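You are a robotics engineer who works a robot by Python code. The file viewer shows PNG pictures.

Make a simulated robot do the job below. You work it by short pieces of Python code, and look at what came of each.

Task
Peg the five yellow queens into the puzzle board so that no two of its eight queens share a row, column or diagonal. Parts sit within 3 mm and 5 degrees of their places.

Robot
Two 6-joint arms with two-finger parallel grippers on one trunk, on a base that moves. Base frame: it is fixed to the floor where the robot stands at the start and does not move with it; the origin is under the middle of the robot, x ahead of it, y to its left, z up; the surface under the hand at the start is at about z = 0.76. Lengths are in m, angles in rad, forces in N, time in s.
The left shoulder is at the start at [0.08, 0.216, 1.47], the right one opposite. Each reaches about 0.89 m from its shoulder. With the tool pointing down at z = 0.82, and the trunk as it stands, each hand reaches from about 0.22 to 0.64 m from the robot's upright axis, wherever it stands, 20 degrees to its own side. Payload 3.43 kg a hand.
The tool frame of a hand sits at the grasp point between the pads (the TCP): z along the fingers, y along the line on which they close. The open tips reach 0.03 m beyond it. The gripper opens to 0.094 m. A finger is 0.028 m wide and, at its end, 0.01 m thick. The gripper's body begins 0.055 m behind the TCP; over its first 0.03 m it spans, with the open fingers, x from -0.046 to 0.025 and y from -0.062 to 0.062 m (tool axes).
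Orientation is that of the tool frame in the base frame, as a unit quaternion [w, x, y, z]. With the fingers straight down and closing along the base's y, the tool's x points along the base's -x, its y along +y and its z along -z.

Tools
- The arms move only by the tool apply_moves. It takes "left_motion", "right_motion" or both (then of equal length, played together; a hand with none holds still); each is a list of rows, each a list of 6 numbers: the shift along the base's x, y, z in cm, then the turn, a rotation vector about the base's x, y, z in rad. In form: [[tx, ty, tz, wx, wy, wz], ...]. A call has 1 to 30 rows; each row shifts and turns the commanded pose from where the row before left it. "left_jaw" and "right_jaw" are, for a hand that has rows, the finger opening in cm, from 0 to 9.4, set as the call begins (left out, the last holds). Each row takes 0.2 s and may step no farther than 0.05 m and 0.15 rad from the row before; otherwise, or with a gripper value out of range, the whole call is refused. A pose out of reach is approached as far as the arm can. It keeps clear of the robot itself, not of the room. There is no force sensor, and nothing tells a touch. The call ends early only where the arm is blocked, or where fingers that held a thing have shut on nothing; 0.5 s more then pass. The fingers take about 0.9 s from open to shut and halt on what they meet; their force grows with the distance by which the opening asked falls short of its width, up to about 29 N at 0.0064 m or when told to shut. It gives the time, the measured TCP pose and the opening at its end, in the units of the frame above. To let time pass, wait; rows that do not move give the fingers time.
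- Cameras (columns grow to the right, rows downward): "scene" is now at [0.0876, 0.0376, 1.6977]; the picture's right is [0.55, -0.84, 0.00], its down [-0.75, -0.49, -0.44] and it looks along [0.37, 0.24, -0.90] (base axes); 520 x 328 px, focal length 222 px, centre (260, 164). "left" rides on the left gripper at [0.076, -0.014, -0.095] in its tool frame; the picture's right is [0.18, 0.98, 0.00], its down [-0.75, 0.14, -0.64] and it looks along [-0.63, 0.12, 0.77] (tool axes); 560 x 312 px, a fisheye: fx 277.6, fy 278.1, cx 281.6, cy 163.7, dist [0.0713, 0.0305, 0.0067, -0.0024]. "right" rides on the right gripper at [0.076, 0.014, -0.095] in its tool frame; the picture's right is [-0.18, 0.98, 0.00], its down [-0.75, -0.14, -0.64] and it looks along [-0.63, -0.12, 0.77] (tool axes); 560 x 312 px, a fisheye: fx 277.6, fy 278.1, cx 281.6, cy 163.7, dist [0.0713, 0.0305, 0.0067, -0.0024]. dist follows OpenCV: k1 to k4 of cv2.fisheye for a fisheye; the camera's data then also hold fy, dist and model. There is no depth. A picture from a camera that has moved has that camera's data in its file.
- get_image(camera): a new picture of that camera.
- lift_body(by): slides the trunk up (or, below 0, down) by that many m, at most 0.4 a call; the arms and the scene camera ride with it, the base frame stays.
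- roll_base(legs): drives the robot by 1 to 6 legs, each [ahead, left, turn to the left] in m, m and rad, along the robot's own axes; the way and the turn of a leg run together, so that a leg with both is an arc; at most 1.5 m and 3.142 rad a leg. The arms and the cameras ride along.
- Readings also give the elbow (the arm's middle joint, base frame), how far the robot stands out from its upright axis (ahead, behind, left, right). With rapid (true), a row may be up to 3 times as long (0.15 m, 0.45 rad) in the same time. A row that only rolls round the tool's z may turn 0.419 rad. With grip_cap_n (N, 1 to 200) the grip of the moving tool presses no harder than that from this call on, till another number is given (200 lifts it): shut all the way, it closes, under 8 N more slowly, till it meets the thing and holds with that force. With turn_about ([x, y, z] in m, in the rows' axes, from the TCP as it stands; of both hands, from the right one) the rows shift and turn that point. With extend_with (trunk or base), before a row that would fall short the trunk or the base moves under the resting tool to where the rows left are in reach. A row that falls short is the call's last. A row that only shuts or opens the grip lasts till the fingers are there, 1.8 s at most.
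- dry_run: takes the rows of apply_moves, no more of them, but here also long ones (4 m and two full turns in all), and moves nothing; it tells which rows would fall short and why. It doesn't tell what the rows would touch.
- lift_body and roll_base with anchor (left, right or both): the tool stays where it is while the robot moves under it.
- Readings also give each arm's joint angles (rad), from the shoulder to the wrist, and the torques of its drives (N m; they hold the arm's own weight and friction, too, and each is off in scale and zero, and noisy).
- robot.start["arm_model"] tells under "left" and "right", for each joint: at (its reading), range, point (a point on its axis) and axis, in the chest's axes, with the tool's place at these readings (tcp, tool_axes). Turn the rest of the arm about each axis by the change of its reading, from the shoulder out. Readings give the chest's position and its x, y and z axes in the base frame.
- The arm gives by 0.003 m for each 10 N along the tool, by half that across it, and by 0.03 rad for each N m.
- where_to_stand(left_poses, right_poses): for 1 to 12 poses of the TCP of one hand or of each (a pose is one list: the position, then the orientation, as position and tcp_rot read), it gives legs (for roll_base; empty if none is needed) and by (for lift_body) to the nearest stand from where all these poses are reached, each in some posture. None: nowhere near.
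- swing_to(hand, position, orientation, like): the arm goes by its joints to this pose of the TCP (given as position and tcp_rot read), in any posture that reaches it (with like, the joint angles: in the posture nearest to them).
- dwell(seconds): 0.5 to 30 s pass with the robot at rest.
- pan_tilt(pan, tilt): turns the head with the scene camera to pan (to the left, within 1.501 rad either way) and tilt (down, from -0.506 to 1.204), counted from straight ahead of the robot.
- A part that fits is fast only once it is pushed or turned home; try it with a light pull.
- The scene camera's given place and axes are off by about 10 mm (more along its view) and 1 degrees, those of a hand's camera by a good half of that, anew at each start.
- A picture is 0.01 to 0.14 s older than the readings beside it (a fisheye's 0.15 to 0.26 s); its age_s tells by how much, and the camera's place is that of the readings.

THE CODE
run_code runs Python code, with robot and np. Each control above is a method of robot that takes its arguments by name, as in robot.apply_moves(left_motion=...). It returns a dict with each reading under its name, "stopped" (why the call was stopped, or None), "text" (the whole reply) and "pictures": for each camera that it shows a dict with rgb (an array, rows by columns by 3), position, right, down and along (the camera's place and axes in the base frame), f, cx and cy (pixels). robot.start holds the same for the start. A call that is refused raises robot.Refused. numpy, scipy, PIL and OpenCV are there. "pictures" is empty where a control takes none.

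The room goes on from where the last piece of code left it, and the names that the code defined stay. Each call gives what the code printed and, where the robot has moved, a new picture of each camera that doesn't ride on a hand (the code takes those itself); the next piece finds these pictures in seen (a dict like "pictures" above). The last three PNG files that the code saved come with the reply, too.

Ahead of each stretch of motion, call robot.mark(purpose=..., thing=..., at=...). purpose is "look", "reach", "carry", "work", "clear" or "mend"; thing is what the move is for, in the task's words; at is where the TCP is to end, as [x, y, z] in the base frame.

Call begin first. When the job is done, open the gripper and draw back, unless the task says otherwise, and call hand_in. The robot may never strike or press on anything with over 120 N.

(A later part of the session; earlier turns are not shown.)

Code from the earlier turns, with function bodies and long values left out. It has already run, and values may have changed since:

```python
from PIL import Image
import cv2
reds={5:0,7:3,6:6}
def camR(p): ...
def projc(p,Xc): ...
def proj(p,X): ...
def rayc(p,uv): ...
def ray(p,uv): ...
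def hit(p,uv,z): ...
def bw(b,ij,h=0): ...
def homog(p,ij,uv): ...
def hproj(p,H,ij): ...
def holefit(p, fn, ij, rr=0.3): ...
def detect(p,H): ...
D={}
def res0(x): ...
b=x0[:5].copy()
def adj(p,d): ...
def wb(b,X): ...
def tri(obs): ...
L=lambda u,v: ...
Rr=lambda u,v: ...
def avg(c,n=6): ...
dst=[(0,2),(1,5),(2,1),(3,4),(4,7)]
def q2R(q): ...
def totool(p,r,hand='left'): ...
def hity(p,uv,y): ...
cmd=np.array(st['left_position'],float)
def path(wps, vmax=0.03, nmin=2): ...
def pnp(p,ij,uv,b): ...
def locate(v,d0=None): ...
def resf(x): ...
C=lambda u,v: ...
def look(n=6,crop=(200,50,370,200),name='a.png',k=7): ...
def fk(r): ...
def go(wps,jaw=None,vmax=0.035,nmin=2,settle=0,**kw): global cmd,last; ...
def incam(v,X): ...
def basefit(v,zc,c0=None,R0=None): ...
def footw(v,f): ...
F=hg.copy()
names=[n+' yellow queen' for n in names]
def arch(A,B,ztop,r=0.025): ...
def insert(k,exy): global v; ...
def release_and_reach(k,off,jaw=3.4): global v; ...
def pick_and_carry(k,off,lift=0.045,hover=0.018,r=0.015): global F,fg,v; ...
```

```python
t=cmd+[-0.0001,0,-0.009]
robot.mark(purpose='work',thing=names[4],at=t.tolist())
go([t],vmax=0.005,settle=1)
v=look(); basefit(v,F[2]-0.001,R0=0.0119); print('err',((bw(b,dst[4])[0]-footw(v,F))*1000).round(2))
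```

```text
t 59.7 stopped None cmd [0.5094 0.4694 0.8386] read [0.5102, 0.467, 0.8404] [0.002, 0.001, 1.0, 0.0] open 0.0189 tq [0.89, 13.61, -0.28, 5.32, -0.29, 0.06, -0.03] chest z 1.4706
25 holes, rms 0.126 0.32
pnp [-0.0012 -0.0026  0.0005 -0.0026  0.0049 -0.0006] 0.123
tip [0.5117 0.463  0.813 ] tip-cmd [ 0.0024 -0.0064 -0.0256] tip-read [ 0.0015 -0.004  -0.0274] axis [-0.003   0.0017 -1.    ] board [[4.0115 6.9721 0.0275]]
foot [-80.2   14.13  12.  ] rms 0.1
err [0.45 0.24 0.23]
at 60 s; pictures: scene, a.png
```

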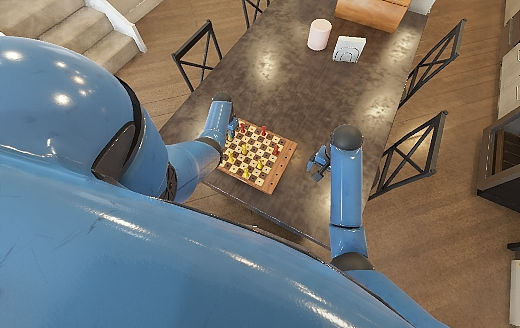

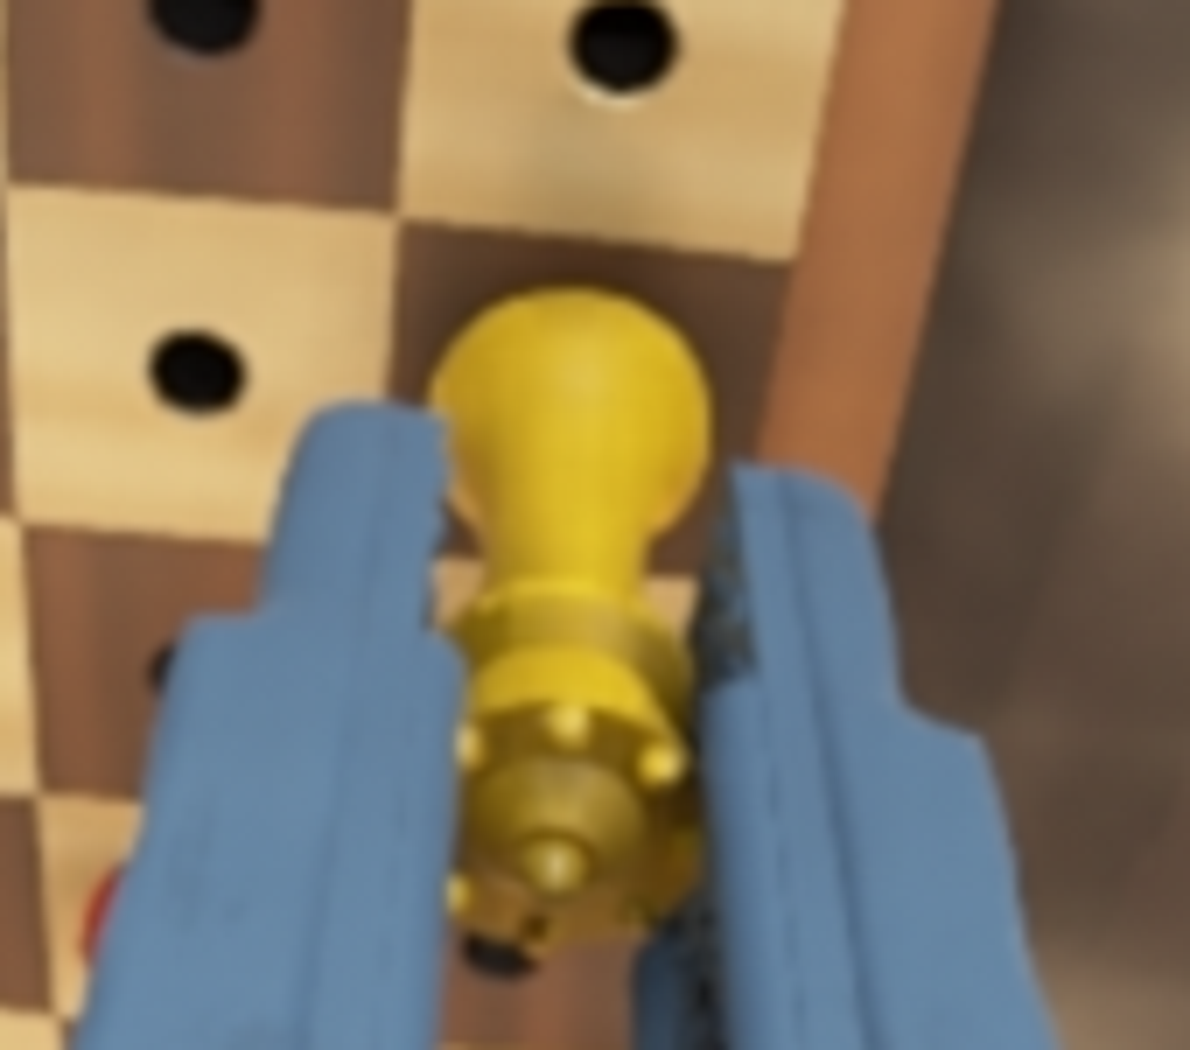

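```python
t=np.array([0.37,0.45,0.98])
robot.mark(purpose='clear',thing=names[4],at=t.tolist())
go([cmd.copy()],jaw=3.6)
A=cmd+[0,0,0.045]; M=np.r_[cmd[:2],t[2]-0.02]
go([(1-s)**2*A+2*s*(1-s)*M+s*s*t for s in np.linspace(0,1,10)],jaw=9.4,settle=2)
v=look()
allq=dst+list(reds.items())
def overlay(pa,crop,k,name):
    im=np.array(Image.fromarray(pa['rgb']).crop(crop).resize(((crop[2]-crop[0])*k,(crop[3]-crop[1])*k),Image.BICUBIC))
    for ij in allq:
        X=bw(b,ij)[0]
        for hz,rr in [(0.0,0.0118),(0.0555,0.0098)]:
            a=np.linspace(0,2*np.pi,17); uv=(proj(pa,X+np.c_[rr*np.cos(a),rr*np.sin(a),hz+0*a])-crop[:2]+.5)*k-.5
            for u in uv: cv2.circle(im,(int(round(u[0])),int(round(u[1]))),1,(0,0,255),-1)
    Image.fromarray(im).save(name)
overlay(v['pa'],(20,0,340,240),4,'a.png')
ps,_=avg('scene',6); ij,uv,H=detect(ps,D['scene'][2]); d,e=pnp(ps,ij,uv,b); overlay(adj(ps,d),(195,105,315,205),9,'b.png')
print('board shift px',np.abs(hproj(ps,H,ij)-hproj(ps,D['scene'][2],ij)).max())
pr,_=avg('right',6); ij,uv,H=detect(pr,D['right'][2]); d,e=pnp(pr,ij,uv,b); overlay(adj(pr,d),(380,0,560,160),6,'c.png')
print('board shift px',np.abs(hproj(pr,H,ij)-hproj(pr,D['right'][2],ij)).max())
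```

```text
t 60.9 stopped None cmd [0.5094 0.4694 0.8386] read [0.5092, 0.4669, 0.8392] [0.002, 0.001, 1.0, 0.0] open 0.0362 tq [0.28, 15.39, -0.16, 6.54, 0.01, -0.1, 0.0] chest z 1.4703
t 63.3 stopped None cmd [0.37 0.45 0.98] read [0.3703, 0.4506, 0.9803] [0.0, 0.002, 1.0, 0.0] open 0.0937 tq [-0.29, 9.96, -0.11, 6.37, -0.07, -0.14, 0.02] chest z 1.4703
34 holes, rms 0.151 0.27
pnp [-0.0018 -0.0013 -0.0014 -0.0016  0.0002 -0.0021] 0.11
tip [0.3733 0.446  0.9522] tip-cmd [ 0.0033 -0.004  -0.0278] tip-read [ 0.003  -0.0046 -0.0281] axis [-2.e-04 -8.e-04 -1.e+00] board [[-0.2428  6.7312  0.1667]]
51 holes, rms 0.149 0.28
board shift px 0.0535939611501135
26 holes, rms 0.091 0.19
board shift px 0.0919331037313782
at 63 s; pictures: scene, a.png, b.png, c.png
```

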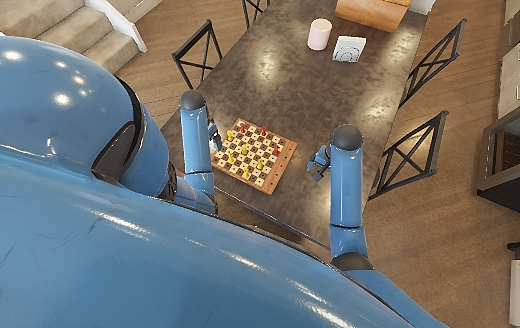

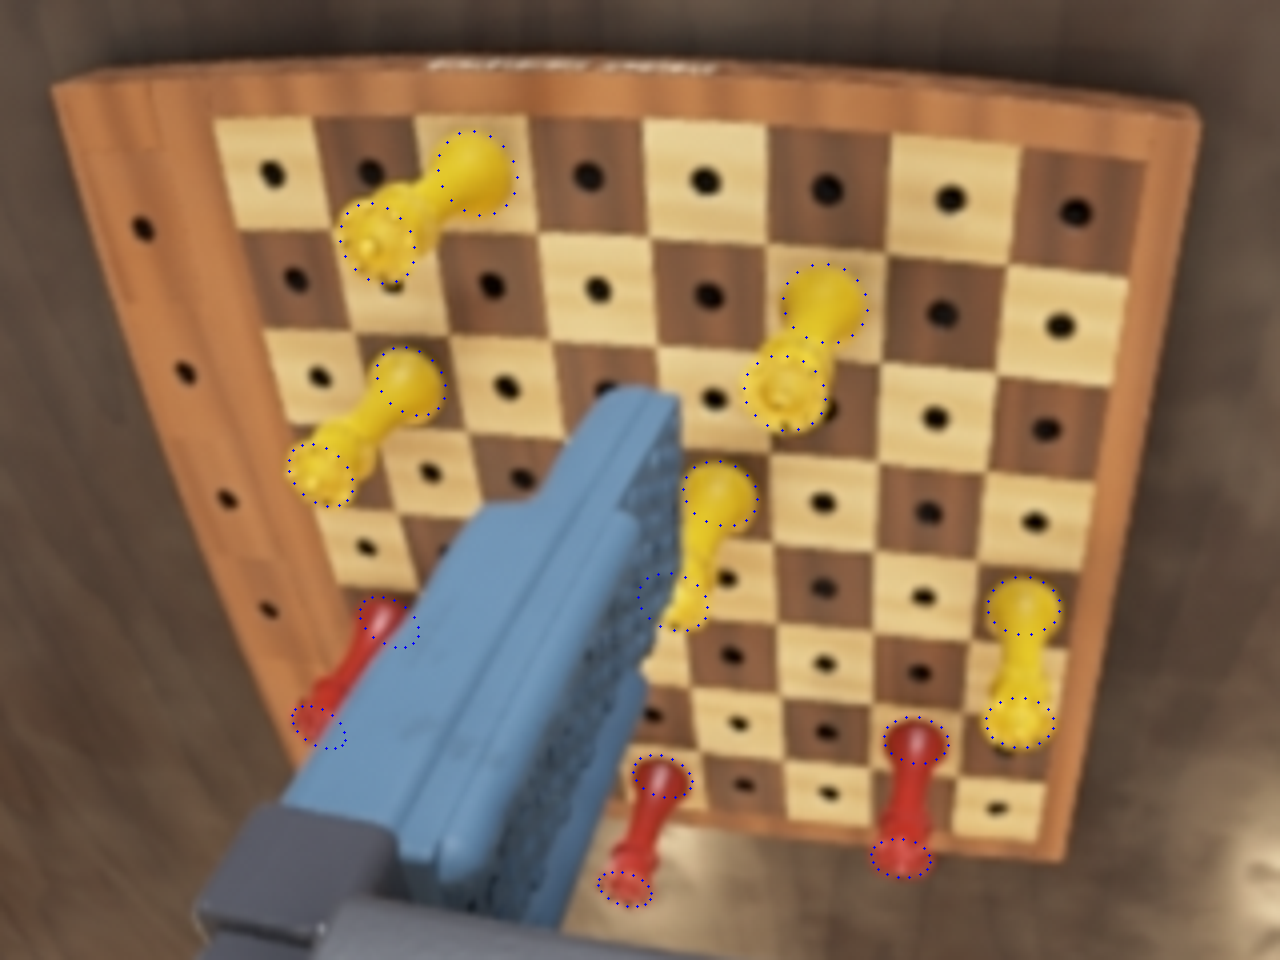

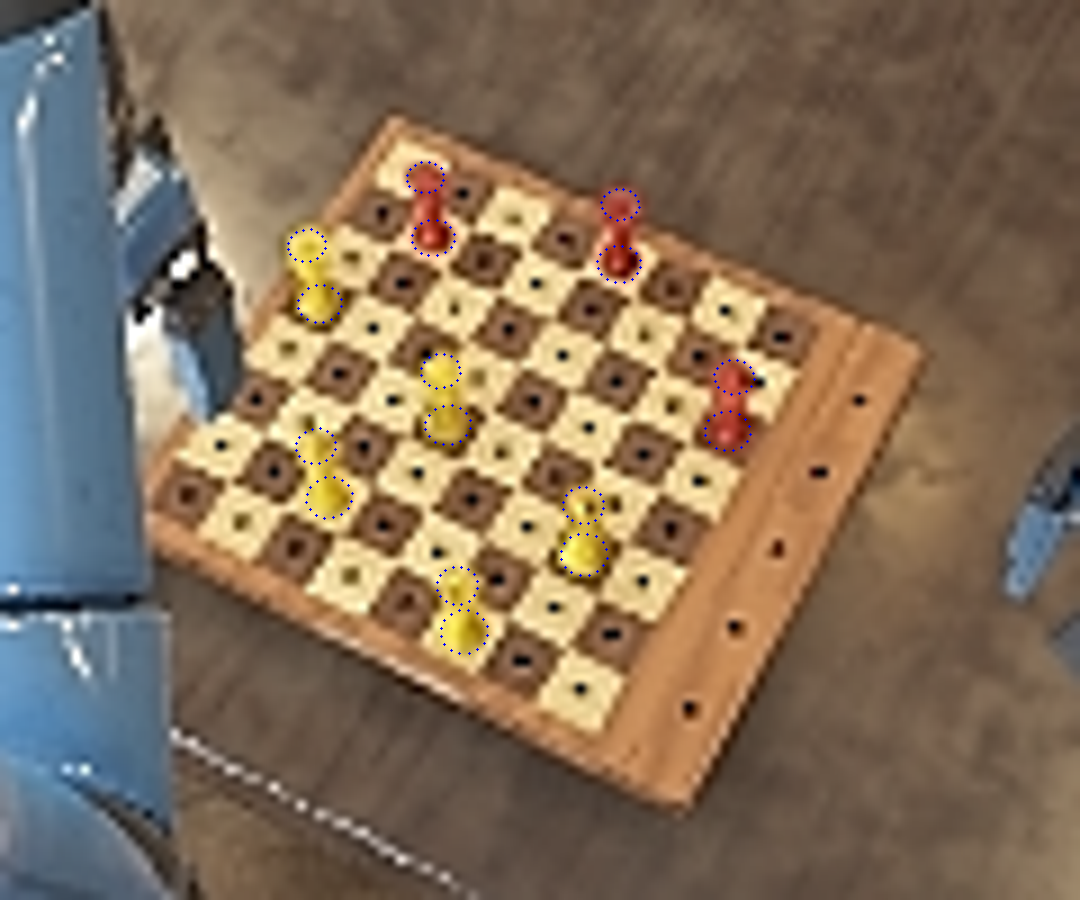

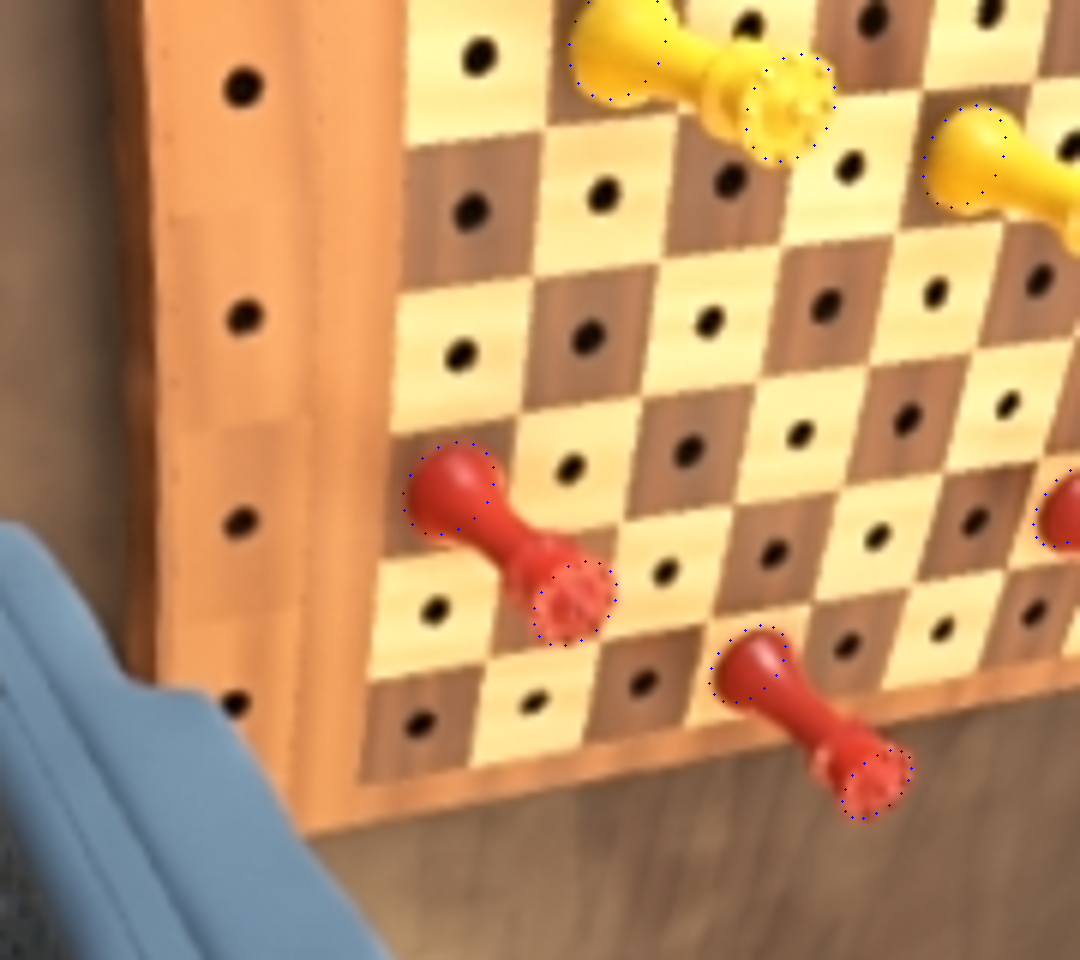

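Request:
hand_in()

```text
Handed in.
```

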